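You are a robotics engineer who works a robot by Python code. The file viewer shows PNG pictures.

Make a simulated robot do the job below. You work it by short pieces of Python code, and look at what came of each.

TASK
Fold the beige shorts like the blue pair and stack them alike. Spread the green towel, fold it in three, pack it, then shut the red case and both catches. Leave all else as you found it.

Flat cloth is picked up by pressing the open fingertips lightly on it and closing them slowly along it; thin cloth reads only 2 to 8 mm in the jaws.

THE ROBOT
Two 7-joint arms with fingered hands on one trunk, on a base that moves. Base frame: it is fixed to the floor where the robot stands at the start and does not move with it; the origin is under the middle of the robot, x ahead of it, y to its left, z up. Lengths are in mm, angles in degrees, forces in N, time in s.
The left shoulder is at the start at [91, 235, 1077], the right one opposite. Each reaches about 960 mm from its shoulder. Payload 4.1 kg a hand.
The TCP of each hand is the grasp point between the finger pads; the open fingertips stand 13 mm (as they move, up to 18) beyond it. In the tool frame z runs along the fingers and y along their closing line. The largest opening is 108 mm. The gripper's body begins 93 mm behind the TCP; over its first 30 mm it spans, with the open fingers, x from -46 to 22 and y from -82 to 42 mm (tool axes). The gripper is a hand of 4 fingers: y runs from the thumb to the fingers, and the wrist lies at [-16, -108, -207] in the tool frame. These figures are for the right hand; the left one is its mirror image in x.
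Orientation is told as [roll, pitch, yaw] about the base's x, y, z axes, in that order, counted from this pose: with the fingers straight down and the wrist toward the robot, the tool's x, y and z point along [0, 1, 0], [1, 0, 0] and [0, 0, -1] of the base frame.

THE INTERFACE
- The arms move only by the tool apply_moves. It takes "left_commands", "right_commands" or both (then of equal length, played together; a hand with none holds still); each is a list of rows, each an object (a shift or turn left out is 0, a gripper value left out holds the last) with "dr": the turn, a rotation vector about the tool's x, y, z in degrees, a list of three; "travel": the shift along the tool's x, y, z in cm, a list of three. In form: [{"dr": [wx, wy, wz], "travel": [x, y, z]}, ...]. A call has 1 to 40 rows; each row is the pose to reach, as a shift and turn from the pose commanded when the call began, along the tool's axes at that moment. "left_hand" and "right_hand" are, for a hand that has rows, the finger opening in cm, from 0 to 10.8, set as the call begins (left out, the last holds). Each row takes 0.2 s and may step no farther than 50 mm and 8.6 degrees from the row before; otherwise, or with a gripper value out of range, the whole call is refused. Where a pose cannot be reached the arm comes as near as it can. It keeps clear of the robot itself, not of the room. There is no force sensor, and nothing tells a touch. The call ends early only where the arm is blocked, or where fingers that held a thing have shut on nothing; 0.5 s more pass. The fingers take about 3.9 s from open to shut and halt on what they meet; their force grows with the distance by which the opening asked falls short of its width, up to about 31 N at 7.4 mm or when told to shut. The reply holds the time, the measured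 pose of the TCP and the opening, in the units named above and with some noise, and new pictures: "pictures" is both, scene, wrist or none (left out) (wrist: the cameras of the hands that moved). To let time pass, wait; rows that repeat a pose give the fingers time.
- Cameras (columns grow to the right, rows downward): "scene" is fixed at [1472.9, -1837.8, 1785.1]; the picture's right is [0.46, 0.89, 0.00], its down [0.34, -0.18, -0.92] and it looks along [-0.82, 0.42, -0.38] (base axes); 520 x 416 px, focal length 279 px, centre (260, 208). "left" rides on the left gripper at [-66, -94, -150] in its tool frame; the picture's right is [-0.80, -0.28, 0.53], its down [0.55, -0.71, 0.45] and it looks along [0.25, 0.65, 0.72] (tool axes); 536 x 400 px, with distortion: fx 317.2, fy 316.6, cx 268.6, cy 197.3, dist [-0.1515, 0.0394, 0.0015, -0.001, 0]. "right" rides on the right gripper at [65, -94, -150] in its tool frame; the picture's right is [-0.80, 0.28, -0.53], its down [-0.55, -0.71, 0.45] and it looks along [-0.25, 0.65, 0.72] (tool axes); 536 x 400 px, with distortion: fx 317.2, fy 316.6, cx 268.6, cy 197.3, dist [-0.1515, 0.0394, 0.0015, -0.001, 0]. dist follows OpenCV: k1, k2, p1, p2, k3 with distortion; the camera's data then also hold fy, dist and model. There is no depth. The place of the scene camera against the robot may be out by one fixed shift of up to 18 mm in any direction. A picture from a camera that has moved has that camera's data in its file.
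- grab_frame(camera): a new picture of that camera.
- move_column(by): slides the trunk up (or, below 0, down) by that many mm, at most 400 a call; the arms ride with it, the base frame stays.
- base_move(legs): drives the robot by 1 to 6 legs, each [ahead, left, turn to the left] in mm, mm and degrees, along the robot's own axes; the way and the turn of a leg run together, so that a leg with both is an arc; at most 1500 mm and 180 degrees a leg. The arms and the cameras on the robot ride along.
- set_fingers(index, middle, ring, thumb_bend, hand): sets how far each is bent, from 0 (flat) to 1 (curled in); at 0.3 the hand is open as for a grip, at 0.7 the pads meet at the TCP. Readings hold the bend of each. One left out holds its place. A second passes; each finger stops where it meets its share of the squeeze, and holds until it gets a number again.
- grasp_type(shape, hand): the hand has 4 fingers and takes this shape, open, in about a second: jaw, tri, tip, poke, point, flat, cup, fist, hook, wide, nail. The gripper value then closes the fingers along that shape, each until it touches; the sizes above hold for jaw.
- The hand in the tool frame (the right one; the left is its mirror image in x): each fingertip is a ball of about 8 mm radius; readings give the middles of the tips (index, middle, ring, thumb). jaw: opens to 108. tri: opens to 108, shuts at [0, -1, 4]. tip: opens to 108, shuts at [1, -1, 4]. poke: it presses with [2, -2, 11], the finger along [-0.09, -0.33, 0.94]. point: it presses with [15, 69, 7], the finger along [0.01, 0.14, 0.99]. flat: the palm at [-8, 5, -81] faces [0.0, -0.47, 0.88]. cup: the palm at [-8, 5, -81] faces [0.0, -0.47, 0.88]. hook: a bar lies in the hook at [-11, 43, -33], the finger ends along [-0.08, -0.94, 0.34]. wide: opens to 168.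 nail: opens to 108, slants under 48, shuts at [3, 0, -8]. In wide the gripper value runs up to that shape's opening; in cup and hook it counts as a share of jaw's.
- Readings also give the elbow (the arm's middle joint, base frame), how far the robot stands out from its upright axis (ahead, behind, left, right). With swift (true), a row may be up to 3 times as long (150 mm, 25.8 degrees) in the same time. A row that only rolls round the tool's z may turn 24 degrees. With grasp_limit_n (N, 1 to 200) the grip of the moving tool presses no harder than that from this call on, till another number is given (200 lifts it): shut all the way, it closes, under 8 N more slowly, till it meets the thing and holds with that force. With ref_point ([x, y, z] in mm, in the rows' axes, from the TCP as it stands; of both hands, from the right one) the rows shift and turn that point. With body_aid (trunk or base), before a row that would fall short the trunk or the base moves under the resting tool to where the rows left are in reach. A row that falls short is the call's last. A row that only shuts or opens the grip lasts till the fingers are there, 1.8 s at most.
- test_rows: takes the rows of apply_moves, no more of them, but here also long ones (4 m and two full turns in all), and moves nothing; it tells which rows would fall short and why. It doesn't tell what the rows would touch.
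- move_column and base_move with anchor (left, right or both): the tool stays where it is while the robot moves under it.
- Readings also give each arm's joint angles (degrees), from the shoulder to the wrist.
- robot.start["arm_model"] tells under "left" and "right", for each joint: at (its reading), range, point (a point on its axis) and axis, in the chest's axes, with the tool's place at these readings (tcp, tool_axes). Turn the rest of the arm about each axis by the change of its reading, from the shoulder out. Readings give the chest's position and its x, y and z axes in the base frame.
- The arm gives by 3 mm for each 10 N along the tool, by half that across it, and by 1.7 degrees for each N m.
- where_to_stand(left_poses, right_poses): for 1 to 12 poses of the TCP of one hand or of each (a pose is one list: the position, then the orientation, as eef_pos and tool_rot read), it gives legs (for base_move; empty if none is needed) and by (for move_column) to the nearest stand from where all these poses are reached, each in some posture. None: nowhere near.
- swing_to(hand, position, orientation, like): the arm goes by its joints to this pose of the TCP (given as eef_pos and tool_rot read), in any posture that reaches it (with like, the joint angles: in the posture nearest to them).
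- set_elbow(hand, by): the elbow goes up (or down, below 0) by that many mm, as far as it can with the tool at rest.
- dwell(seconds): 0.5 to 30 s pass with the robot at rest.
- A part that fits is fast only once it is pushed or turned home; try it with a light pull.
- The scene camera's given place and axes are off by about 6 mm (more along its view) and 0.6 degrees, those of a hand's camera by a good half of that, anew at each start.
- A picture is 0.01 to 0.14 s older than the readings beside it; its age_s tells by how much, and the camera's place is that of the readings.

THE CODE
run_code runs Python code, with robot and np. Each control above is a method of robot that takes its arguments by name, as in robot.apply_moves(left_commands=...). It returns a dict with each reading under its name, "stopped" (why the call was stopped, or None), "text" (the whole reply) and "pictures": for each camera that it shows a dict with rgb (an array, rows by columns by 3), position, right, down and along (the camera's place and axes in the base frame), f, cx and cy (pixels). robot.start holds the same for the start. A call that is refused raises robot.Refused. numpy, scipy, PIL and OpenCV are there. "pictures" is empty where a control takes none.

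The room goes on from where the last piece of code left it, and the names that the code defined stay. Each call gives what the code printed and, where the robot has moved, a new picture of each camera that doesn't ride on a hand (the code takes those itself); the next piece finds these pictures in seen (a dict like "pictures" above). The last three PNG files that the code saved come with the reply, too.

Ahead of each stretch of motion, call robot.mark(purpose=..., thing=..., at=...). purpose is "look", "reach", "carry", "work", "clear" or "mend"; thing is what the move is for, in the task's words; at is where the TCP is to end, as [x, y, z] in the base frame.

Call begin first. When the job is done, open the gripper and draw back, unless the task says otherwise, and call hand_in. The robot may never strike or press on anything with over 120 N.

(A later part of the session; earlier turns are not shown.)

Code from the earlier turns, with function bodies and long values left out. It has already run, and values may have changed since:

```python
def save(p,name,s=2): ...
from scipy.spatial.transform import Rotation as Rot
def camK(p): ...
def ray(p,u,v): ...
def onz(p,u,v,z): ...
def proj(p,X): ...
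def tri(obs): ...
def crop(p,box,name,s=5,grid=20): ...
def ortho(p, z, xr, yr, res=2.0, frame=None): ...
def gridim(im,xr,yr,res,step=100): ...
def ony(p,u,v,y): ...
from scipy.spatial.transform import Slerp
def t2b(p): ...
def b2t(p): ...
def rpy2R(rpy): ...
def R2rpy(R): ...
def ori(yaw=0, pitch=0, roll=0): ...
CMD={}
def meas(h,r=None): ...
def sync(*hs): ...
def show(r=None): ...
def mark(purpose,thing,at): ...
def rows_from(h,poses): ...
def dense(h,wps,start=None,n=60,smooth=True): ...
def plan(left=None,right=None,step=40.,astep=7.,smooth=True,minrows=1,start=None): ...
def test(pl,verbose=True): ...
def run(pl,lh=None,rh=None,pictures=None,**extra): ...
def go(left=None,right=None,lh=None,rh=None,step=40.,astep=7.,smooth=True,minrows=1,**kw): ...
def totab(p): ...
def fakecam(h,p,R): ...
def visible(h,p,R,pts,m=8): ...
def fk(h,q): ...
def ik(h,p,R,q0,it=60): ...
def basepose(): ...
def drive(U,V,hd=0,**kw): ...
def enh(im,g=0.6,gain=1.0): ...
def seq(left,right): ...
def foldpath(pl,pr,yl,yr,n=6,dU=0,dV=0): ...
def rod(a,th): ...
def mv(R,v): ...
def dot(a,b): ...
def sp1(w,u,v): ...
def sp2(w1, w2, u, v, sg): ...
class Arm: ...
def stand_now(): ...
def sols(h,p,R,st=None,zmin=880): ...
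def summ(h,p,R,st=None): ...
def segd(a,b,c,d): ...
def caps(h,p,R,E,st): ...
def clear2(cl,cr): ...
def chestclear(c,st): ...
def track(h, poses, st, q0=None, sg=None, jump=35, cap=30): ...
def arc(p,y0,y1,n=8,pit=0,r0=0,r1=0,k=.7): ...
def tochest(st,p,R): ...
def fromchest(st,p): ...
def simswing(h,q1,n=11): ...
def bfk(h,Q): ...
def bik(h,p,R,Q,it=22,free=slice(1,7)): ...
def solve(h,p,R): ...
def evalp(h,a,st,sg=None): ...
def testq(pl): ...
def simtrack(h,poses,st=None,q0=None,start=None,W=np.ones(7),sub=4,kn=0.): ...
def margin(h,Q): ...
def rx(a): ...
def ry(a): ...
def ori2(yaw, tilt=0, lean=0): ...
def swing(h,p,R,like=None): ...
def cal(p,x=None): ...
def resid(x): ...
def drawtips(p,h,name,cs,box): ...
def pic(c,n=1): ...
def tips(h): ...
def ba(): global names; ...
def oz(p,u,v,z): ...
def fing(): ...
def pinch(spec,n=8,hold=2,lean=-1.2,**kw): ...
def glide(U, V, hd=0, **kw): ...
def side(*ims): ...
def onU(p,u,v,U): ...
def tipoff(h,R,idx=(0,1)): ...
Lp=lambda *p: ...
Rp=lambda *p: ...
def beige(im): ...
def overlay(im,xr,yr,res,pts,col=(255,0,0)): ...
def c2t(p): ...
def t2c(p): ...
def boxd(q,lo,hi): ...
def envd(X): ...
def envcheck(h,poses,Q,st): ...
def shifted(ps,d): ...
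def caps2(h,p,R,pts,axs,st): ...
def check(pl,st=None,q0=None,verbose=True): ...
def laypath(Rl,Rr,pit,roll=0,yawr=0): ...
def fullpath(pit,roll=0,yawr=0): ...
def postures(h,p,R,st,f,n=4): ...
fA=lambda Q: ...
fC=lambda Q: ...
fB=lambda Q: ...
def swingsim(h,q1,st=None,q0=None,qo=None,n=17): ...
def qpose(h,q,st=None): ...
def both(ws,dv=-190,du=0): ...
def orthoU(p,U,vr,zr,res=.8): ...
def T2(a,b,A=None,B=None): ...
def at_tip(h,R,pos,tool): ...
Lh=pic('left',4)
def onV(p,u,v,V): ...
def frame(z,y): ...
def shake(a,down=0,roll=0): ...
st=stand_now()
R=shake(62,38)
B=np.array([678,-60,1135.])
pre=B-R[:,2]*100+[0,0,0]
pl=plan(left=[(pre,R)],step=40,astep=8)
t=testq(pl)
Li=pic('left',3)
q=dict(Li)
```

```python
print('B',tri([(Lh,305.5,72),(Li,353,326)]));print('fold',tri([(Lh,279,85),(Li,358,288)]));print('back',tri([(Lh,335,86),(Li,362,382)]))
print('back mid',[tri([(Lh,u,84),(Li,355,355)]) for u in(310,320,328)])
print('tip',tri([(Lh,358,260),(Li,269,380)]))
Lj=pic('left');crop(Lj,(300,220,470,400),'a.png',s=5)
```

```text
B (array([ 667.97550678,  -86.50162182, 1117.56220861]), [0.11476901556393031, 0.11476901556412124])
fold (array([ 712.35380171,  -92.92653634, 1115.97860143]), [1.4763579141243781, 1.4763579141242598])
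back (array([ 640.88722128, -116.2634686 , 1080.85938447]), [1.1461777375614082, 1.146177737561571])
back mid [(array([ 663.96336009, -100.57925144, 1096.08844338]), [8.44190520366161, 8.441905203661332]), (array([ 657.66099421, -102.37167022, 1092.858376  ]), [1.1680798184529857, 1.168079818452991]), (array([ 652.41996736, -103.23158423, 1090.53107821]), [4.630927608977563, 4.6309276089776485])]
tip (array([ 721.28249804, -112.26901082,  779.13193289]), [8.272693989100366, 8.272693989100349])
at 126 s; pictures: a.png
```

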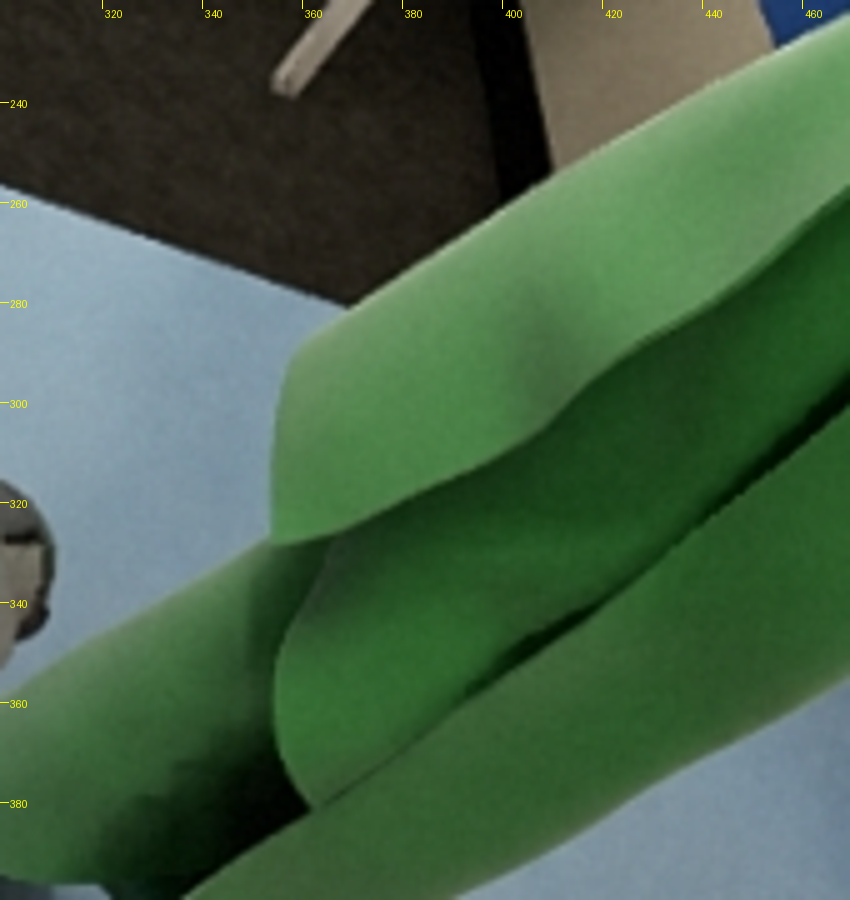

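```python
Rg=shake(45,38)
a=plan(left=[((648,-45,1160),shake(50,38)),((654,-85,1138),Rg)],step=22,astep=6)
b=plan(left=[((696,-87,1138),Rg)],step=10,start={'left':a['left'][-1]})
pl={'left':a['left']+b['left']};check(pl);t=testq(pl);print(t)
if t.startswith('every'):
    mark('reach','green towel',(696,-87,1138))
    run(pl,lh=3.0);show();print(tips('left').round())
    Lj=pic('left');save(Lj,'l.png');crop(Lj,(220,150,420,360),'a.png',s=5)
```

```text
left n11 err 0 margin 10(j7 r5) qend [102, 52, -77, 119, 49, -85, 158] elb [426, 292, 1213] chest 222 lid 920(r10 fing) wall 641(r10 palm) table 299(r10 upper)
arms 33 cam-cam r4
every row is in reach
left [ 696.3  -87.6 1137.3] [-52.   0.  45.] open 30.1 cmd [ 696.  -87. 1138.] q [102, 51, -77, 119, 49, -85, 158] elb [ 422.  291. 1216.]
right [ 669.2 -132.4 1329.6] [ -0.4 -44.9  15.1] open 0.0 cmd [ 670. -130. 1330.] q [136, 63, -101, 114, 48, -52, 94] elb [ 294. -506. 1362.]
base [  8. -96.] -0.6 chest z 1058.5 t 129.3 stopped None
[[ 717.  -78. 1141.]
 [ 710.  -69. 1127.]
 [ 702.  -60. 1115.]
 [ 681. -105. 1135.]]
at 130 s; pictures: scene, l.png, a.png
```

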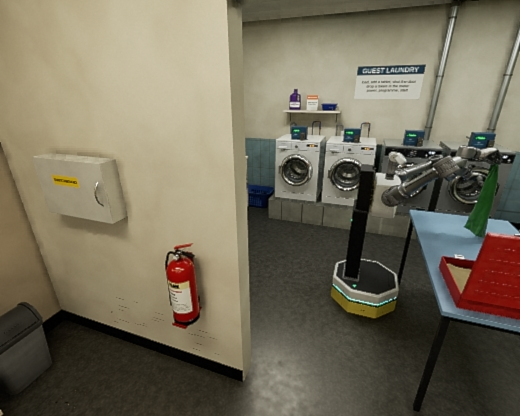

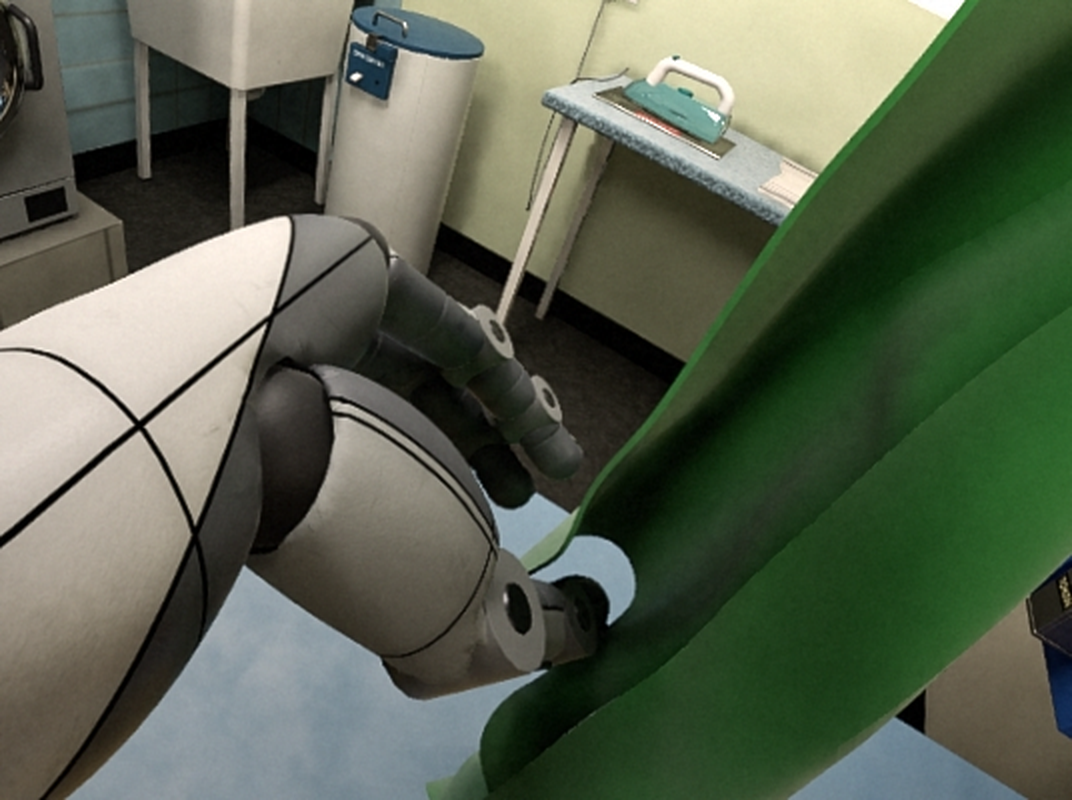

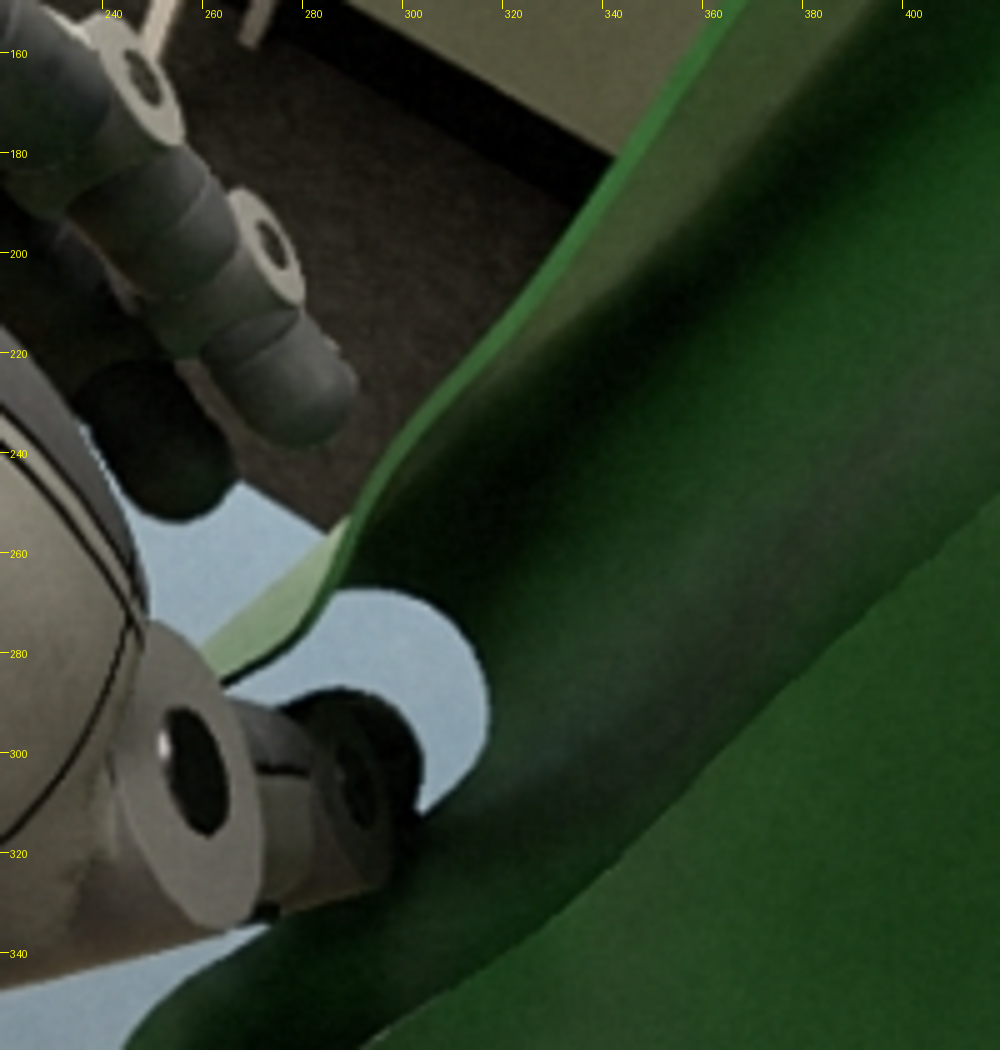

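```python
mark('work','green towel',(693,-90,1138))
pinch({'left':-4},n=5,hold=1,lean=0);show();fing()
Lj=pic('left');crop(Lj,(220,150,420,360),'a.png',s=5)
```

```text
left [ 693.1  -90.2 1137.9] [-51.9   0.   45. ] open 0.0 cmd [ 693.2  -89.8 1138. ] q [103, 51, -77, 119, 49, -86, 158] elb [ 423.  289. 1216.]
right [ 669.2 -132.5 1329.6] [ -0.4 -44.9  15. ] open 0.0 cmd [ 670. -130. 1330.] q [136, 63, -101, 114, 48, -52, 94] elb [ 294. -506. 1362.]
base [  8. -96.] -0.6 chest z 1058.5 t 133.6 stopped None
left [0.7, 0.71, 0.72, 0.7] [[-9.9, 2.9, 5.3], [8.0, 2.2, 5.3], [27.2, 0.2, -0.2], [-1.5, -7.4, 3.4]] z [1142.4 1128.3 1116.6 1137. ]
right [0.72, 0.71, 0.72, 0.62] [[7.4, -2.3, 3.9], [-9.1, 1.2, 4.9], [-28.2, -0.2, -0.2], [0.5, -16.5, 1.4]] z [1325.2 1327.  1329.7 1317. ]
at 134 s; pictures: scene, a.png
```

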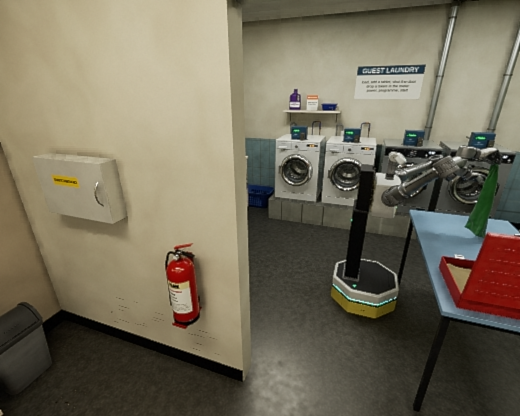

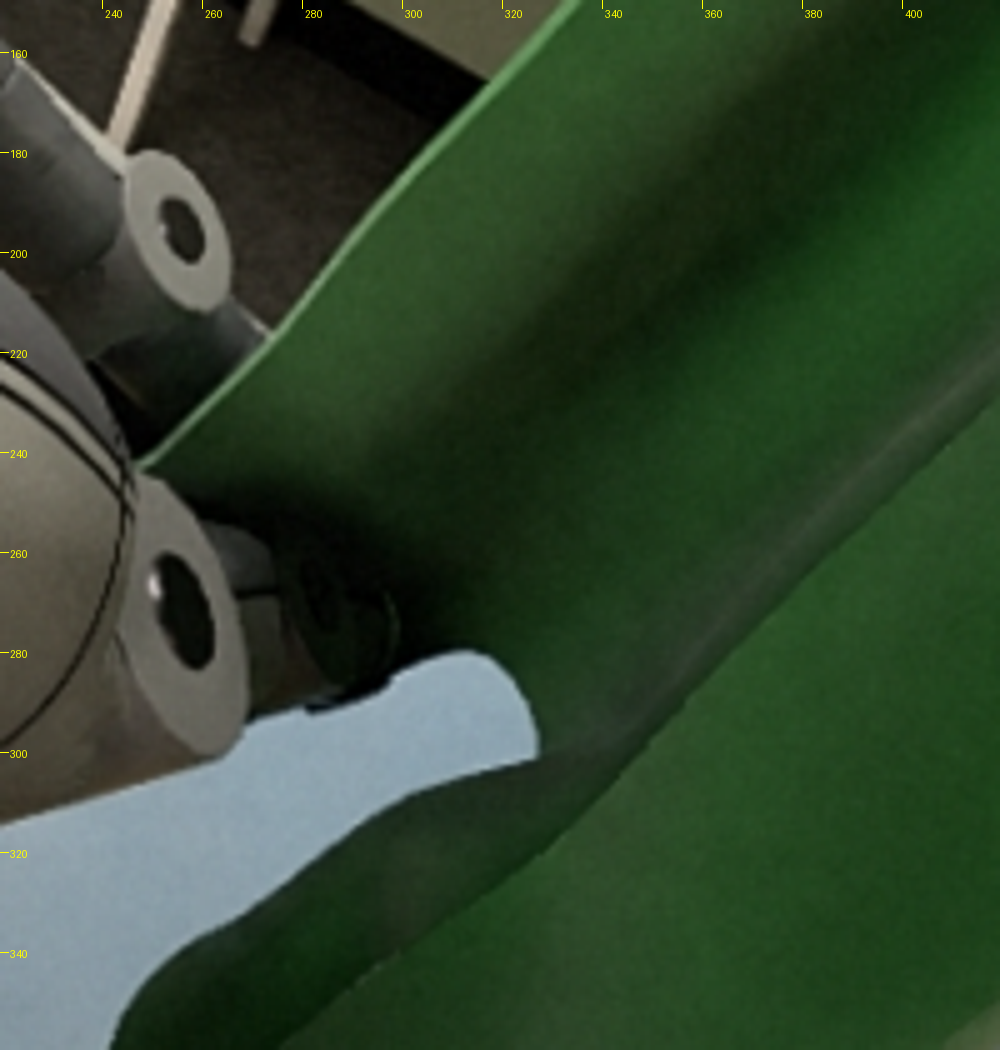

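```python
def oriP(yaw,pit): return ry(pit)@ori(yaw)
pR0=CMD['right'][0];RR0=CMD['right'][1];pL0=CMD['left'][0];RL0=CMD['left'][1]
RLf=ry(-50)@ori2(-4,-12);RRf=ry(-50)@ori2(4,12)
pRf=np.array([800,-195,1305.]);sl=Slerp([0,1],Rot.from_matrix([RL0,RLf]));sr=Slerp([0,1],Rot.from_matrix([RR0,RRf]))
L=[];R_=[]
for a in np.linspace(0,1,7)[1:]:
    pr=pR0+(pRf-pR0)*a;ang=np.radians(12+78*a);rad=190-8*np.sin(np.pi*a)
    L.append((pr+[23*(1-a),rad*np.sin(ang),-rad*np.cos(ang)],sl(a).as_matrix()));R_.append((pr,sr(a).as_matrix()))
pst=plan(L,R_,step=25,astep=6);qe=check(pst);print(testq(pst))
def layT(U0,Ltow=485,dz=0):
    ws=[((U0,0,1300),-52),((U0-20,0,1250),-50),((U0-170,0,1110),-38),((U0-330,0,950),-18),((U0-440,0,850),0),((U0-Ltow-15,0,806),8)]
    return [(np.array(p)+[0,-5,0],ry(a)@ori2(-4,-12)) for p,a in ws],[(np.array(p)+[0,-195,0],ry(a)@ori2(4,12)) for p,a in ws]
for U0,z in((950,1058),(940,1160),(920,1200)):
    print('==',U0,z);st=stand_now()[:3]+(z,)
    check(plan(*layT(U0),start={h:shifted(pst[h][-1],(0,0,z-1058)) for h in pst},step=30),st=st,q0=qe)
```

```text
left n12 err 0 margin 20(j7 r0) qend [113, 60, -89, 96, 33, -46, 91] elb [378, 323, 1270] chest 260 lid 926(r0 cam) wall 655(r0 palm) table 301(r0 upper)
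right n12 err 0 margin 33(j4 r0) qend [121, 60, -101, 95, 32, -40, 99] elb [354, -510, 1301] chest 249 lid 495(r11 upper) wall 370(r11 upper) table 316(r11 upper)
arms 36 cam-cam r2
every row is in reach
== 950 1058
left n29 err 15 margin 1(j4 r28) qend [118, 51, -144, 143, 17, -42, 150] elb [401, 284, 1269] chest 180 lid 950(r28 cam) wall 594(r28 cam) table 85(r28 palm)
right n29 err 8 margin 0(j4 r28) qend [119, 51, -147, 144, 13, -41, 154] elb [391, -475, 1279] chest 178 lid 413(r24 upper) wall 269(r24 fore) table 85(r28 palm)
arms 78 cam-cam r4
== 940 1160
left n31 err 0 margin 1(j4 r30) qend [65, 57, -102, 143, 18, -72, 118] elb [382, 390, 1101] chest 124 lid 950(r30 cam) wall 594(r30 cam) table 85(r30 palm)
right n31 err 0 margin 2(j4 r30) qend [73, 57, -111, 142, 16, -67, 124] elb [387, -578, 1140] chest 132 lid 406(r30 upper) wall 229(r30 upper) table 85(r30 palm)
arms 78 cam-cam r18
== 920 1200
left n31 err 0 margin 3(j4 r30) qend [58, 55, -104, 141, 11, -73, 119] elb [370, 389, 1100] chest 116 lid 951(r30 cam) wall 595(r30 cam) table 85(r30 palm)
right n31 err 0 margin 4(j4 r30) qend [66, 55, -113, 140, 9, -68, 125] elb [381, -576, 1137] chest 124 lid 407(r30 upper) wall 227(r30 upper) table 85(r30 palm)
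arms 78 cam-cam r6
at 134 s; pictures: scene
```

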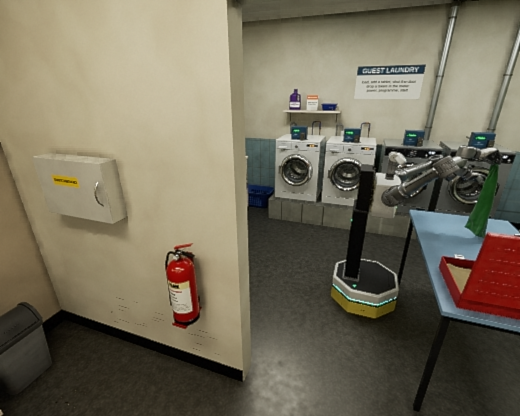

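```python
mark('work','green towel',pst['left'][-1][0])
run(pst);show();fing()
Lb=pic('left');Rb=pic('right');save(Lb,'l.png');save(Rb,'r.png')
S=pic('scene',2);crop(S,(420,140,520,260),'a.png',s=8)
```

```text
left [ 800.9   -6.1 1305. ] [ -7.1 -50.   -6.1] open 0.0 cmd [ 800.   -5. 1305.] q [113, 60, -88, 96, 33, -47, 91] elb [ 375.  323. 1271.]
right [ 799.3 -197.4 1304.9] [  7.6 -49.9   5.9] open 0.0 cmd [ 800. -195. 1305.] q [121, 61, -100, 96, 32, -40, 100] elb [ 349. -514. 1302.]
base [  8. -96.] -0.6 chest z 1057.6 t 136.5 stopped None
left [0.7, 0.71, 0.72, 0.7] [[-9.9, 2.9, 5.3], [8.9, 0.9, 4.8], [27.2, 0.2, -0.2], [-0.7, -6.1, 2.4]] z [1304.6 1301.9 1303.1 1298.9]
right [0.71, 0.71, 0.72, 0.63] [[7.4, -2.3, 3.9], [-9.3, 0.2, 5.6], [-28.2, -0.2, -0.2], [0.5, -16.5, 1.4]] z [1301.3 1300.7 1302.5 1291.4]
at 139 s; pictures: scene, l.png, r.png, a.png
```

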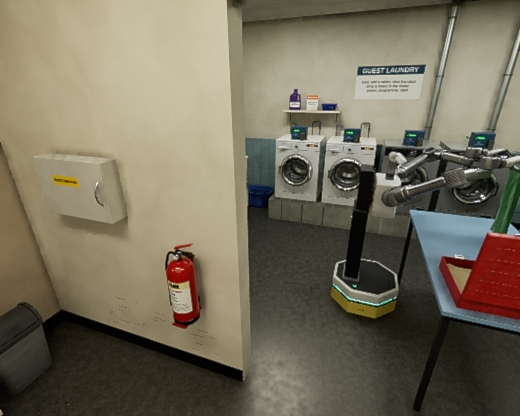

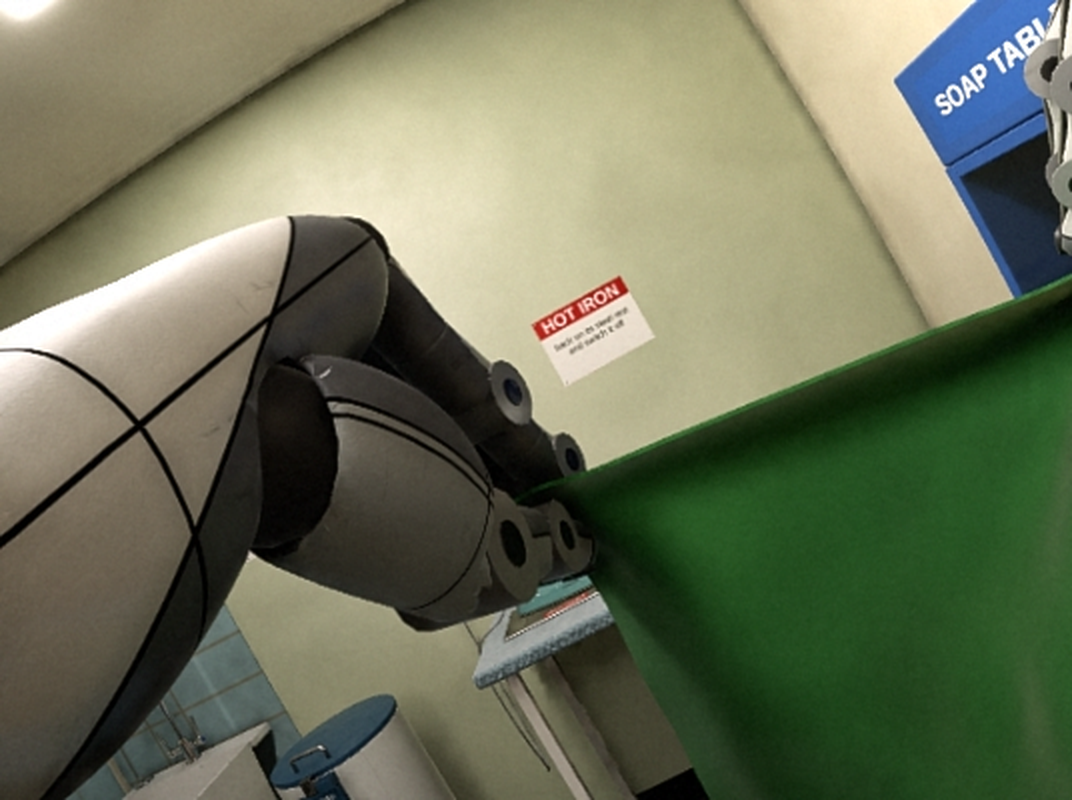

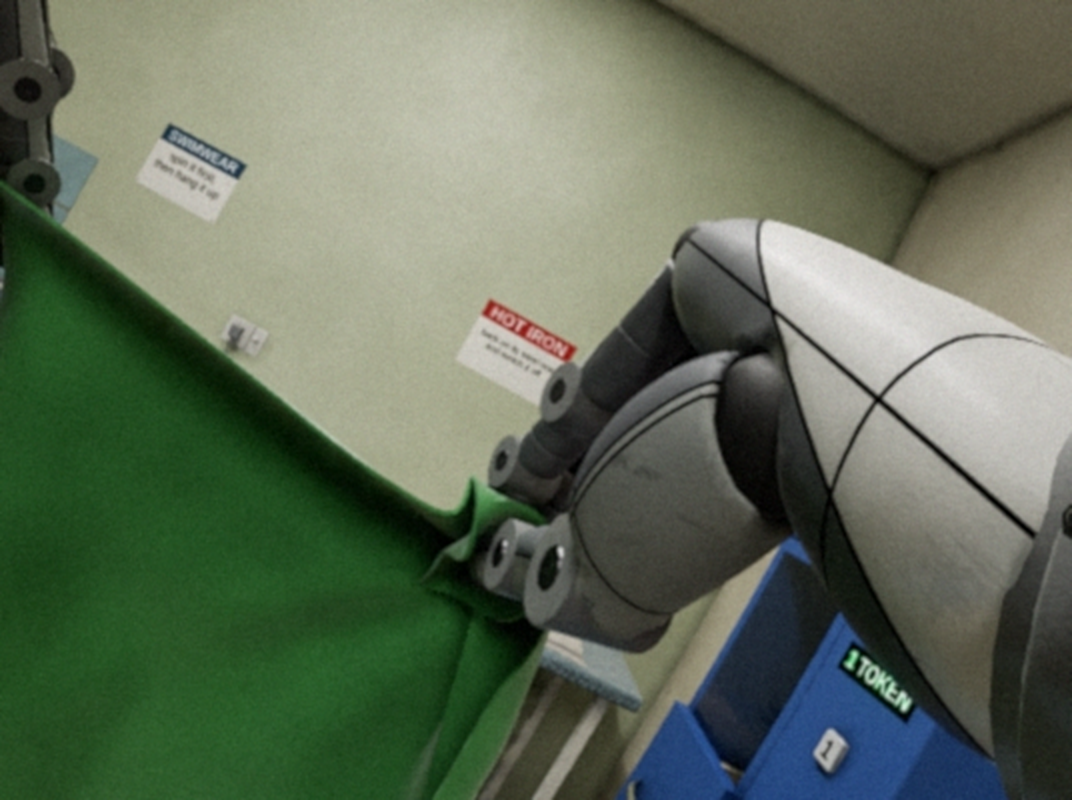

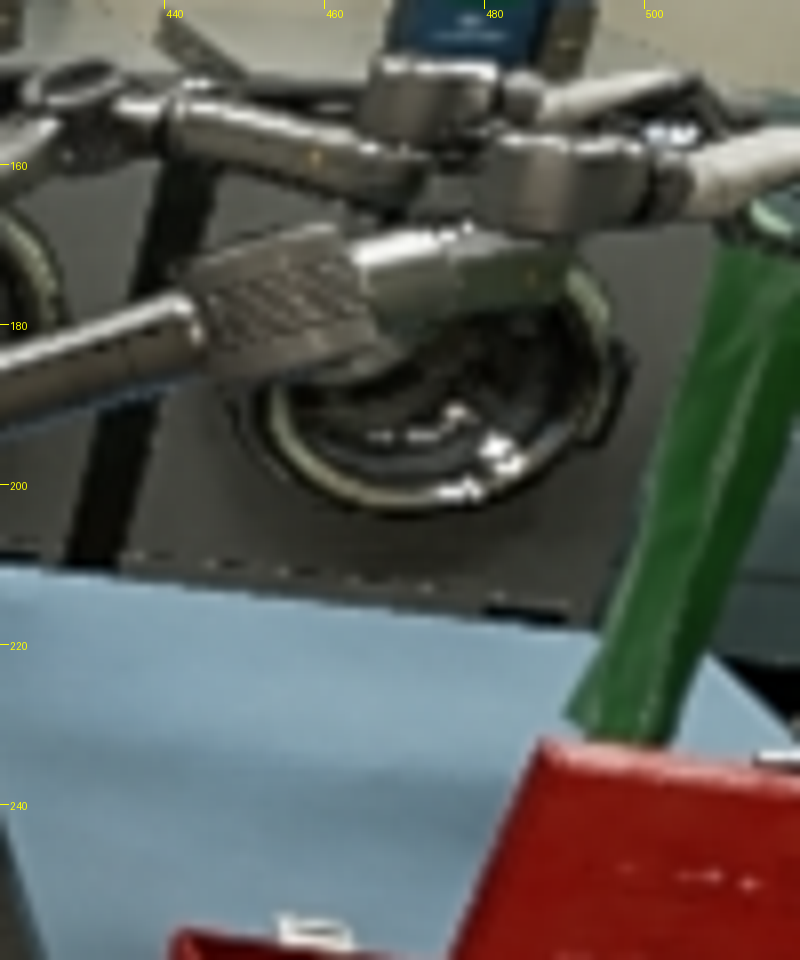

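```python
Lb=pic('left',3);Rb=pic('right',3)
q=dict(Rb);q['rgb']=enh(Rb['rgb'],.6,2.0);crop(q,(120,210,300,400),'b.png',s=6)
q=dict(Lb);q['rgb']=enh(Lb['rgb'],.6,2.0);save(q,'l.png')
S=pic('scene',4);q=dict(S);q['rgb']=enh(S['rgb'],.7,1.6);crop(q,(470,155,520,245),'a.png',s=12)
print(proj(S,[(800,-5,1305),(800,-195,1305),(800,15,815),(800,-245,815)]))
```

```text
[[509.18084315 168.09433946]
 [522.4523262  175.23410633]
 [486.02226901 230.59210478]
 [500.04248021 247.07492991]]
at 139 s; pictures: b.png, l.png, a.png
```

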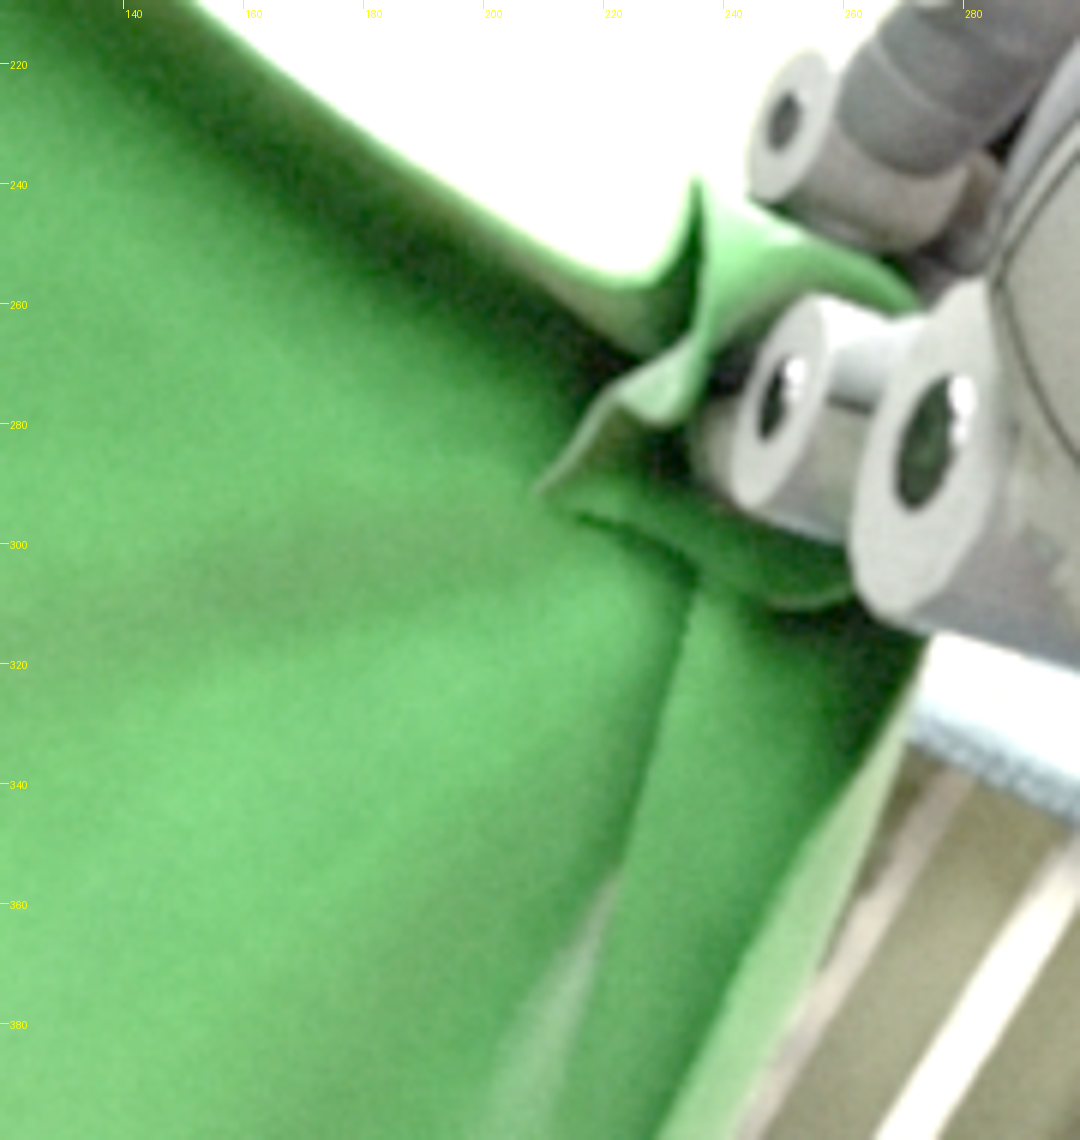

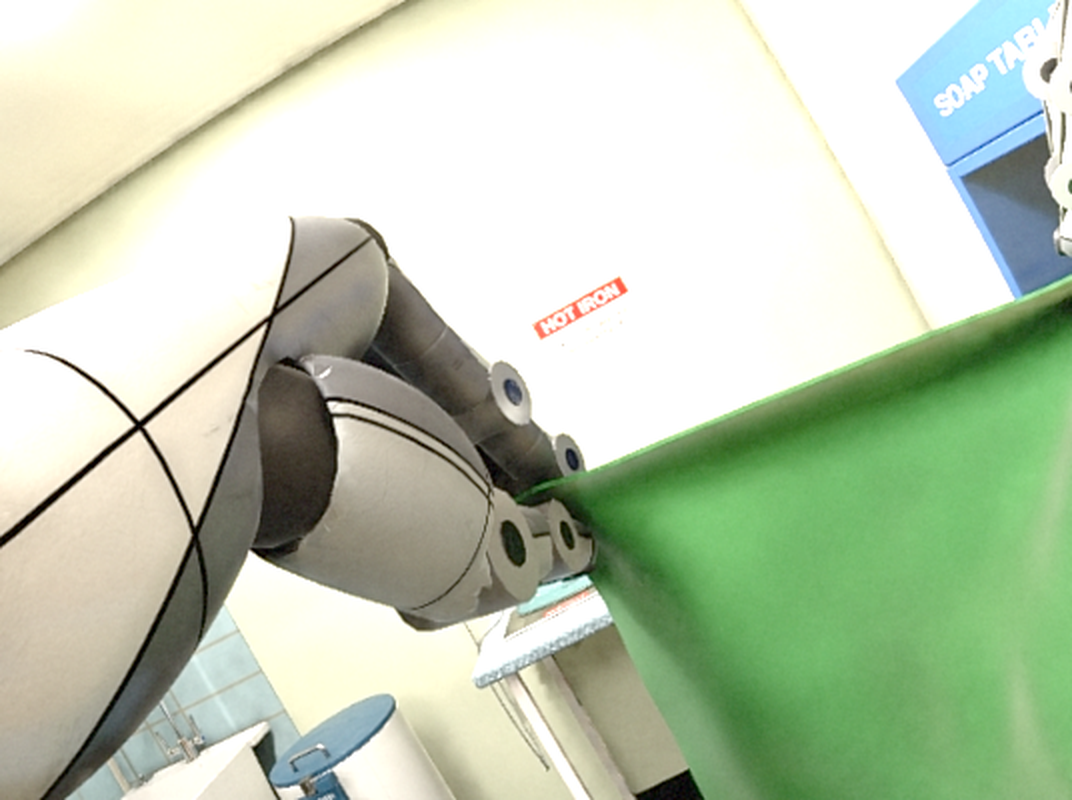

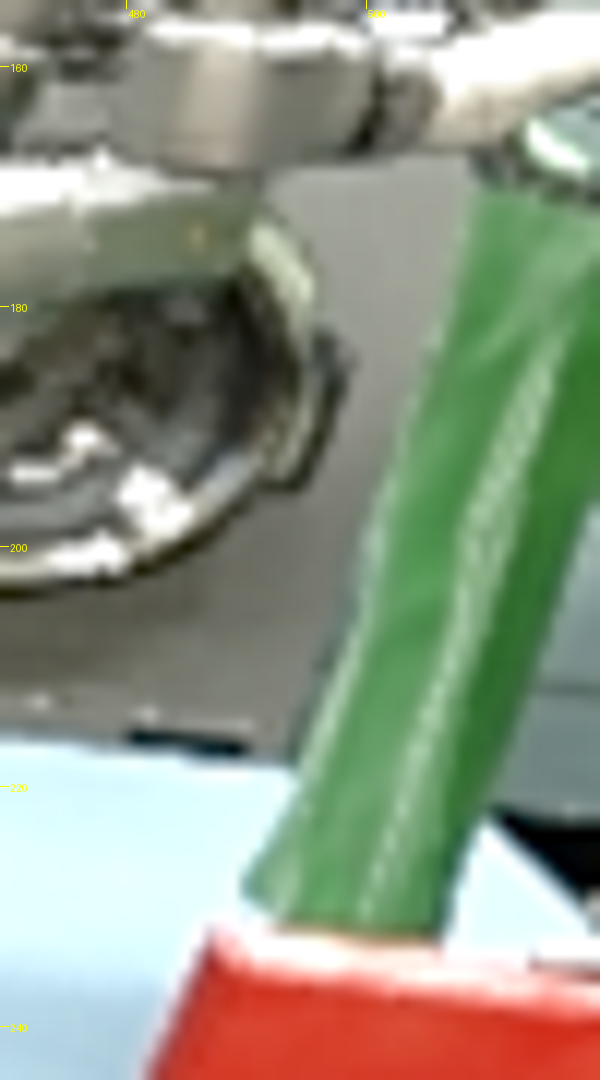

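```python
def layT(U0,Ue,pe,p0=-55,yl=-25,yr=40):
    ws=[((U0-60,1315),p0),((U0,1290),p0),((U0-25,1245),p0+2),((U0-175,1105),-38),((U0-325,960),-15),((Ue+55,850),pe-6),((Ue,806),pe)]
    L=[];R_=[]
    for i,((u,z),a) in enumerate(ws):
        f=np.clip((1300-z)/450,0,1)
        L.append((np.array([u,-5,z]),rx(-10*(1-f))@ry(a)@ori(-4+(yl+4)*f)))
        R_.append((np.array([u,-198,z]),rx(28*(1-f))@ry(a)@ori(10+(yr-10)*f)))
    return L,R_
for U0,Ue,pe,z in((965,470,15,1058),(965,470,22,1058),(960,465,12,1150)):
    print('==',U0,Ue,pe,z);st=stand_now()[:3]+(z,)
    pl=plan(*layT(U0,Ue,pe),start={h:shifted(CMD[h],(0,0,z-1058)) for h in CMD},step=28);check(pl,st=st)
    if z==1058: print(testq(pl))
```

```text
== 965 470 15 1058
left n32 err 0 margin 2(j4 r31) qend [94, 62, -107, 142, 52, -53, 91] elb [395, 368, 1165] chest 197 lid 955(r7 cam) wall 600(r31 cam) table 88(r31 palm)
right n32 err 0 margin 6(j4 r31) qend [112, 59, -133, 138, 43, -24, 87] elb [377, -531, 1245] chest 229 lid 436(r20 upper) wall 293(r31 fore) table 86(r31 palm)
arms 36 cam-cam r4
every row is in reach
== 965 470 22 1058
left n32 err 0 margin 5(j4 r31) qend [97, 61, -107, 139, 65, -48, 84] elb [397, 359, 1179] chest 218 lid 955(r7 cam) wall 601(r31 cam) table 85(r31 palm)
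right n32 err 0 margin 4(j3 r29) qend [119, 54, -139, 134, 58, -13, 79] elb [383, -489, 1279] chest 244 lid 436(r20 upper) wall 313(r15 upper) table 83(r31 palm)
arms 36 cam-cam r4
every row is in reach
== 960 465 12 1150
left n32 err 0 margin 6(j4 r31) qend [81, 57, -112, 138, 30, -55, 98] elb [412, 363, 1174] chest 187 lid 955(r8 cam) wall 600(r31 cam) table 88(r31 palm)
right n32 err 0 margin 12(j4 r31) qend [95, 55, -131, 132, 18, -30, 100] elb [410, -537, 1244] chest 221 lid 436(r20 upper) wall 284(r31 fore) table 87(r31 palm)
arms 35 cam-cam r4
at 139 s; pictures: scene
```

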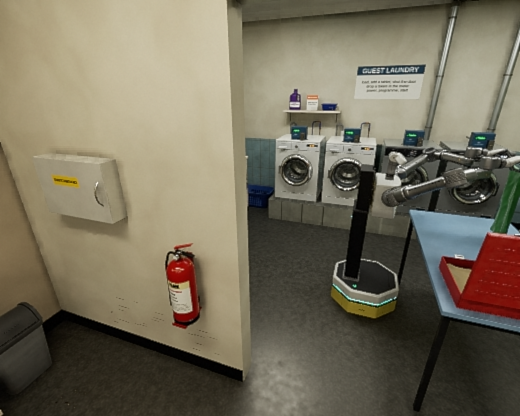

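```python
pl=plan(*layT(965,475,20),step=25);check(pl);t=testq(pl);print(t)
if t.startswith('every'):
    mark('work','green towel',pl['right'][-1][0])
    run(pl);show();fing()
    Lb=pic('left',2);Rb=pic('right',2);save(Lb,'l.png');save(Rb,'r.png')
    S=pic('scene',3);crop(S,(400,180,520,270),'a.png',s=8)
```

```text
left n35 err 0 margin 5(j4 r34) qend [97, 61, -107, 139, 62, -49, 85] elb [397, 361, 1176] chest 204 lid 955(r8 cam) wall 601(r34 cam) table 86(r34 palm)
right n35 err 0 margin 6(j3 r31) qend [117, 55, -138, 134, 54, -16, 81] elb [382, -500, 1270] chest 234 lid 436(r23 upper) wall 311(r34 fore) table 84(r34 palm)
arms 36 cam-cam r4
every row is in reach
left [474.5  -7.1 806.1] [ -8.5  17.8 -26.1] open 0.0 cmd [475.  -5. 806.] q [98, 60, -108, 139, 60, -49, 87] elb [ 396.  357. 1182.]
right [ 473.7 -198.8  806.9] [13.3 15.1 41.8] open 0.0 cmd [ 475. -198.  806.] q [109, 61, -125, 136, 63, -26, 71] elb [ 377. -539. 1234.]
base [  8. -96.] -0.6 chest z 1059.0 t 146.9 stopped None
left [0.68, 0.71, 0.72, 0.7] [[-9.5, 5.4, 4.3], [9.7, 1.7, 4.9], [27.2, 0.2, -0.2], [-2.7, -3.5, 3.3]] z [801.7 799.6 802.4 804.4]
right [0.71, 0.71, 0.72, 0.63] [[9.0, -0.2, 4.4], [-8.5, 0.6, 4.9], [-28.2, -0.2, -0.2], [0.1, -12.9, 2.3]] z [804.8 800.3 800.9 808.1]
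at 147 s; pictures: scene, l.png, r.png, a.png
```

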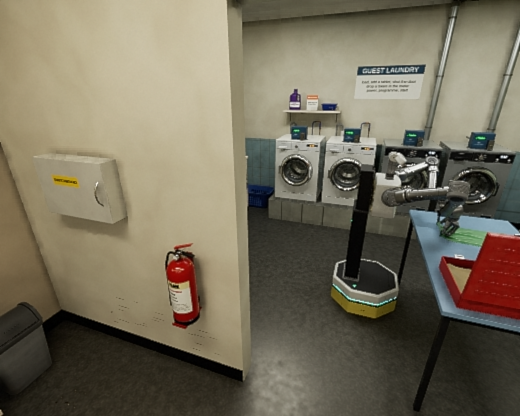

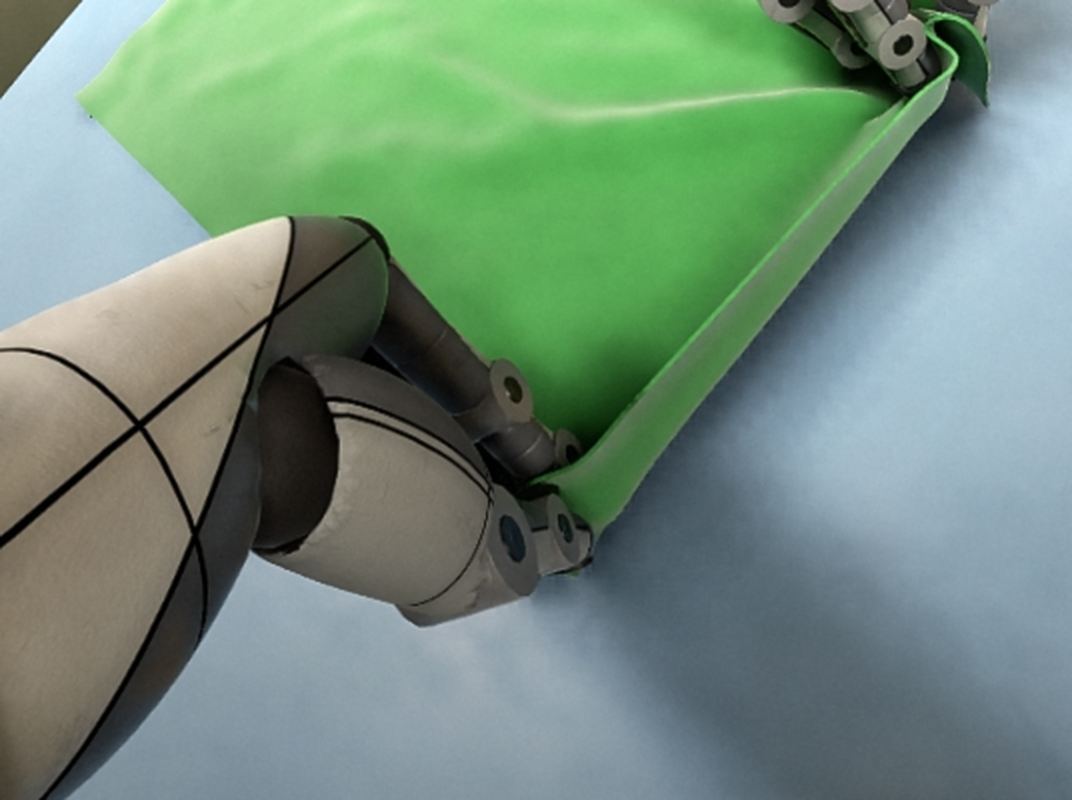

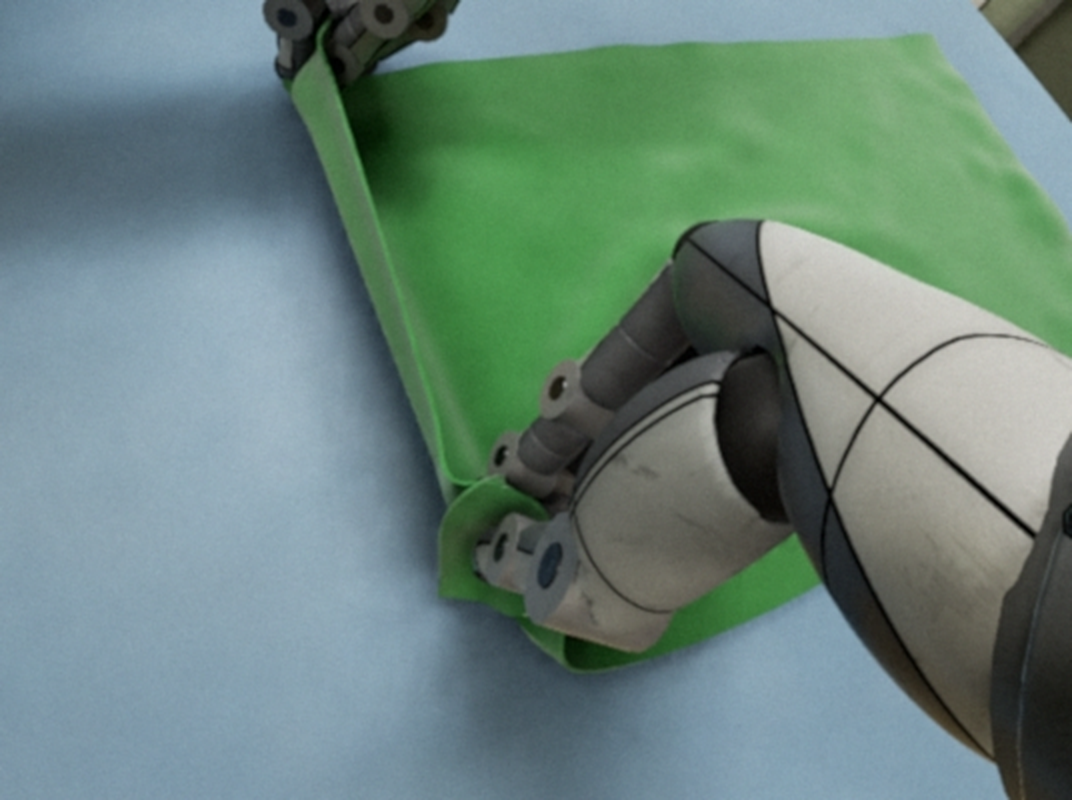

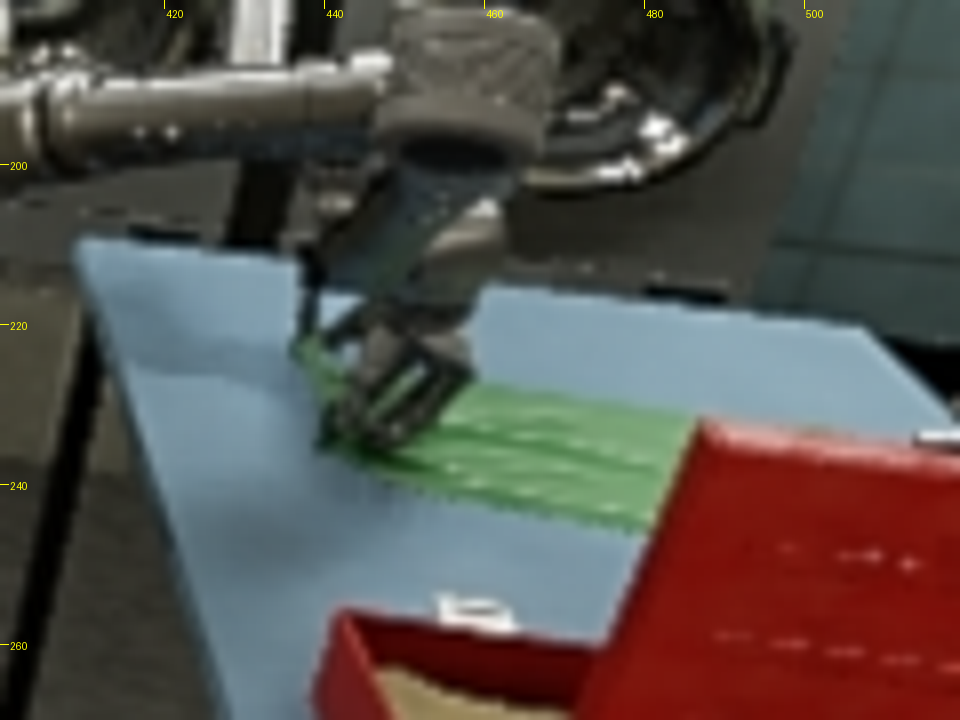

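```python
import inspect
show()
pl_=pic('left');pr_=pic('right');ps_=pic('scene')
save(pl_,'l.png');save(pr_,'r.png');save(ps_,'s.png')
```

```text
left [474.5  -7.1 806.1] [ -8.5  17.8 -26.1] open 0.0 cmd [475.  -5. 806.] q [98, 60, -108, 139, 60, -49, 87] elb [ 396.  357. 1182.]
right [ 473.7 -198.8  806.9] [13.3 15.1 41.8] open 0.0 cmd [ 475. -198.  806.] q [109, 61, -125, 136, 63, -26, 71] elb [ 377. -539. 1234.]
base [  8. -96.] -0.6 chest z 1059.0 t 146.9 stopped None
at 147 s; pictures: l.png, r.png, s.png
```

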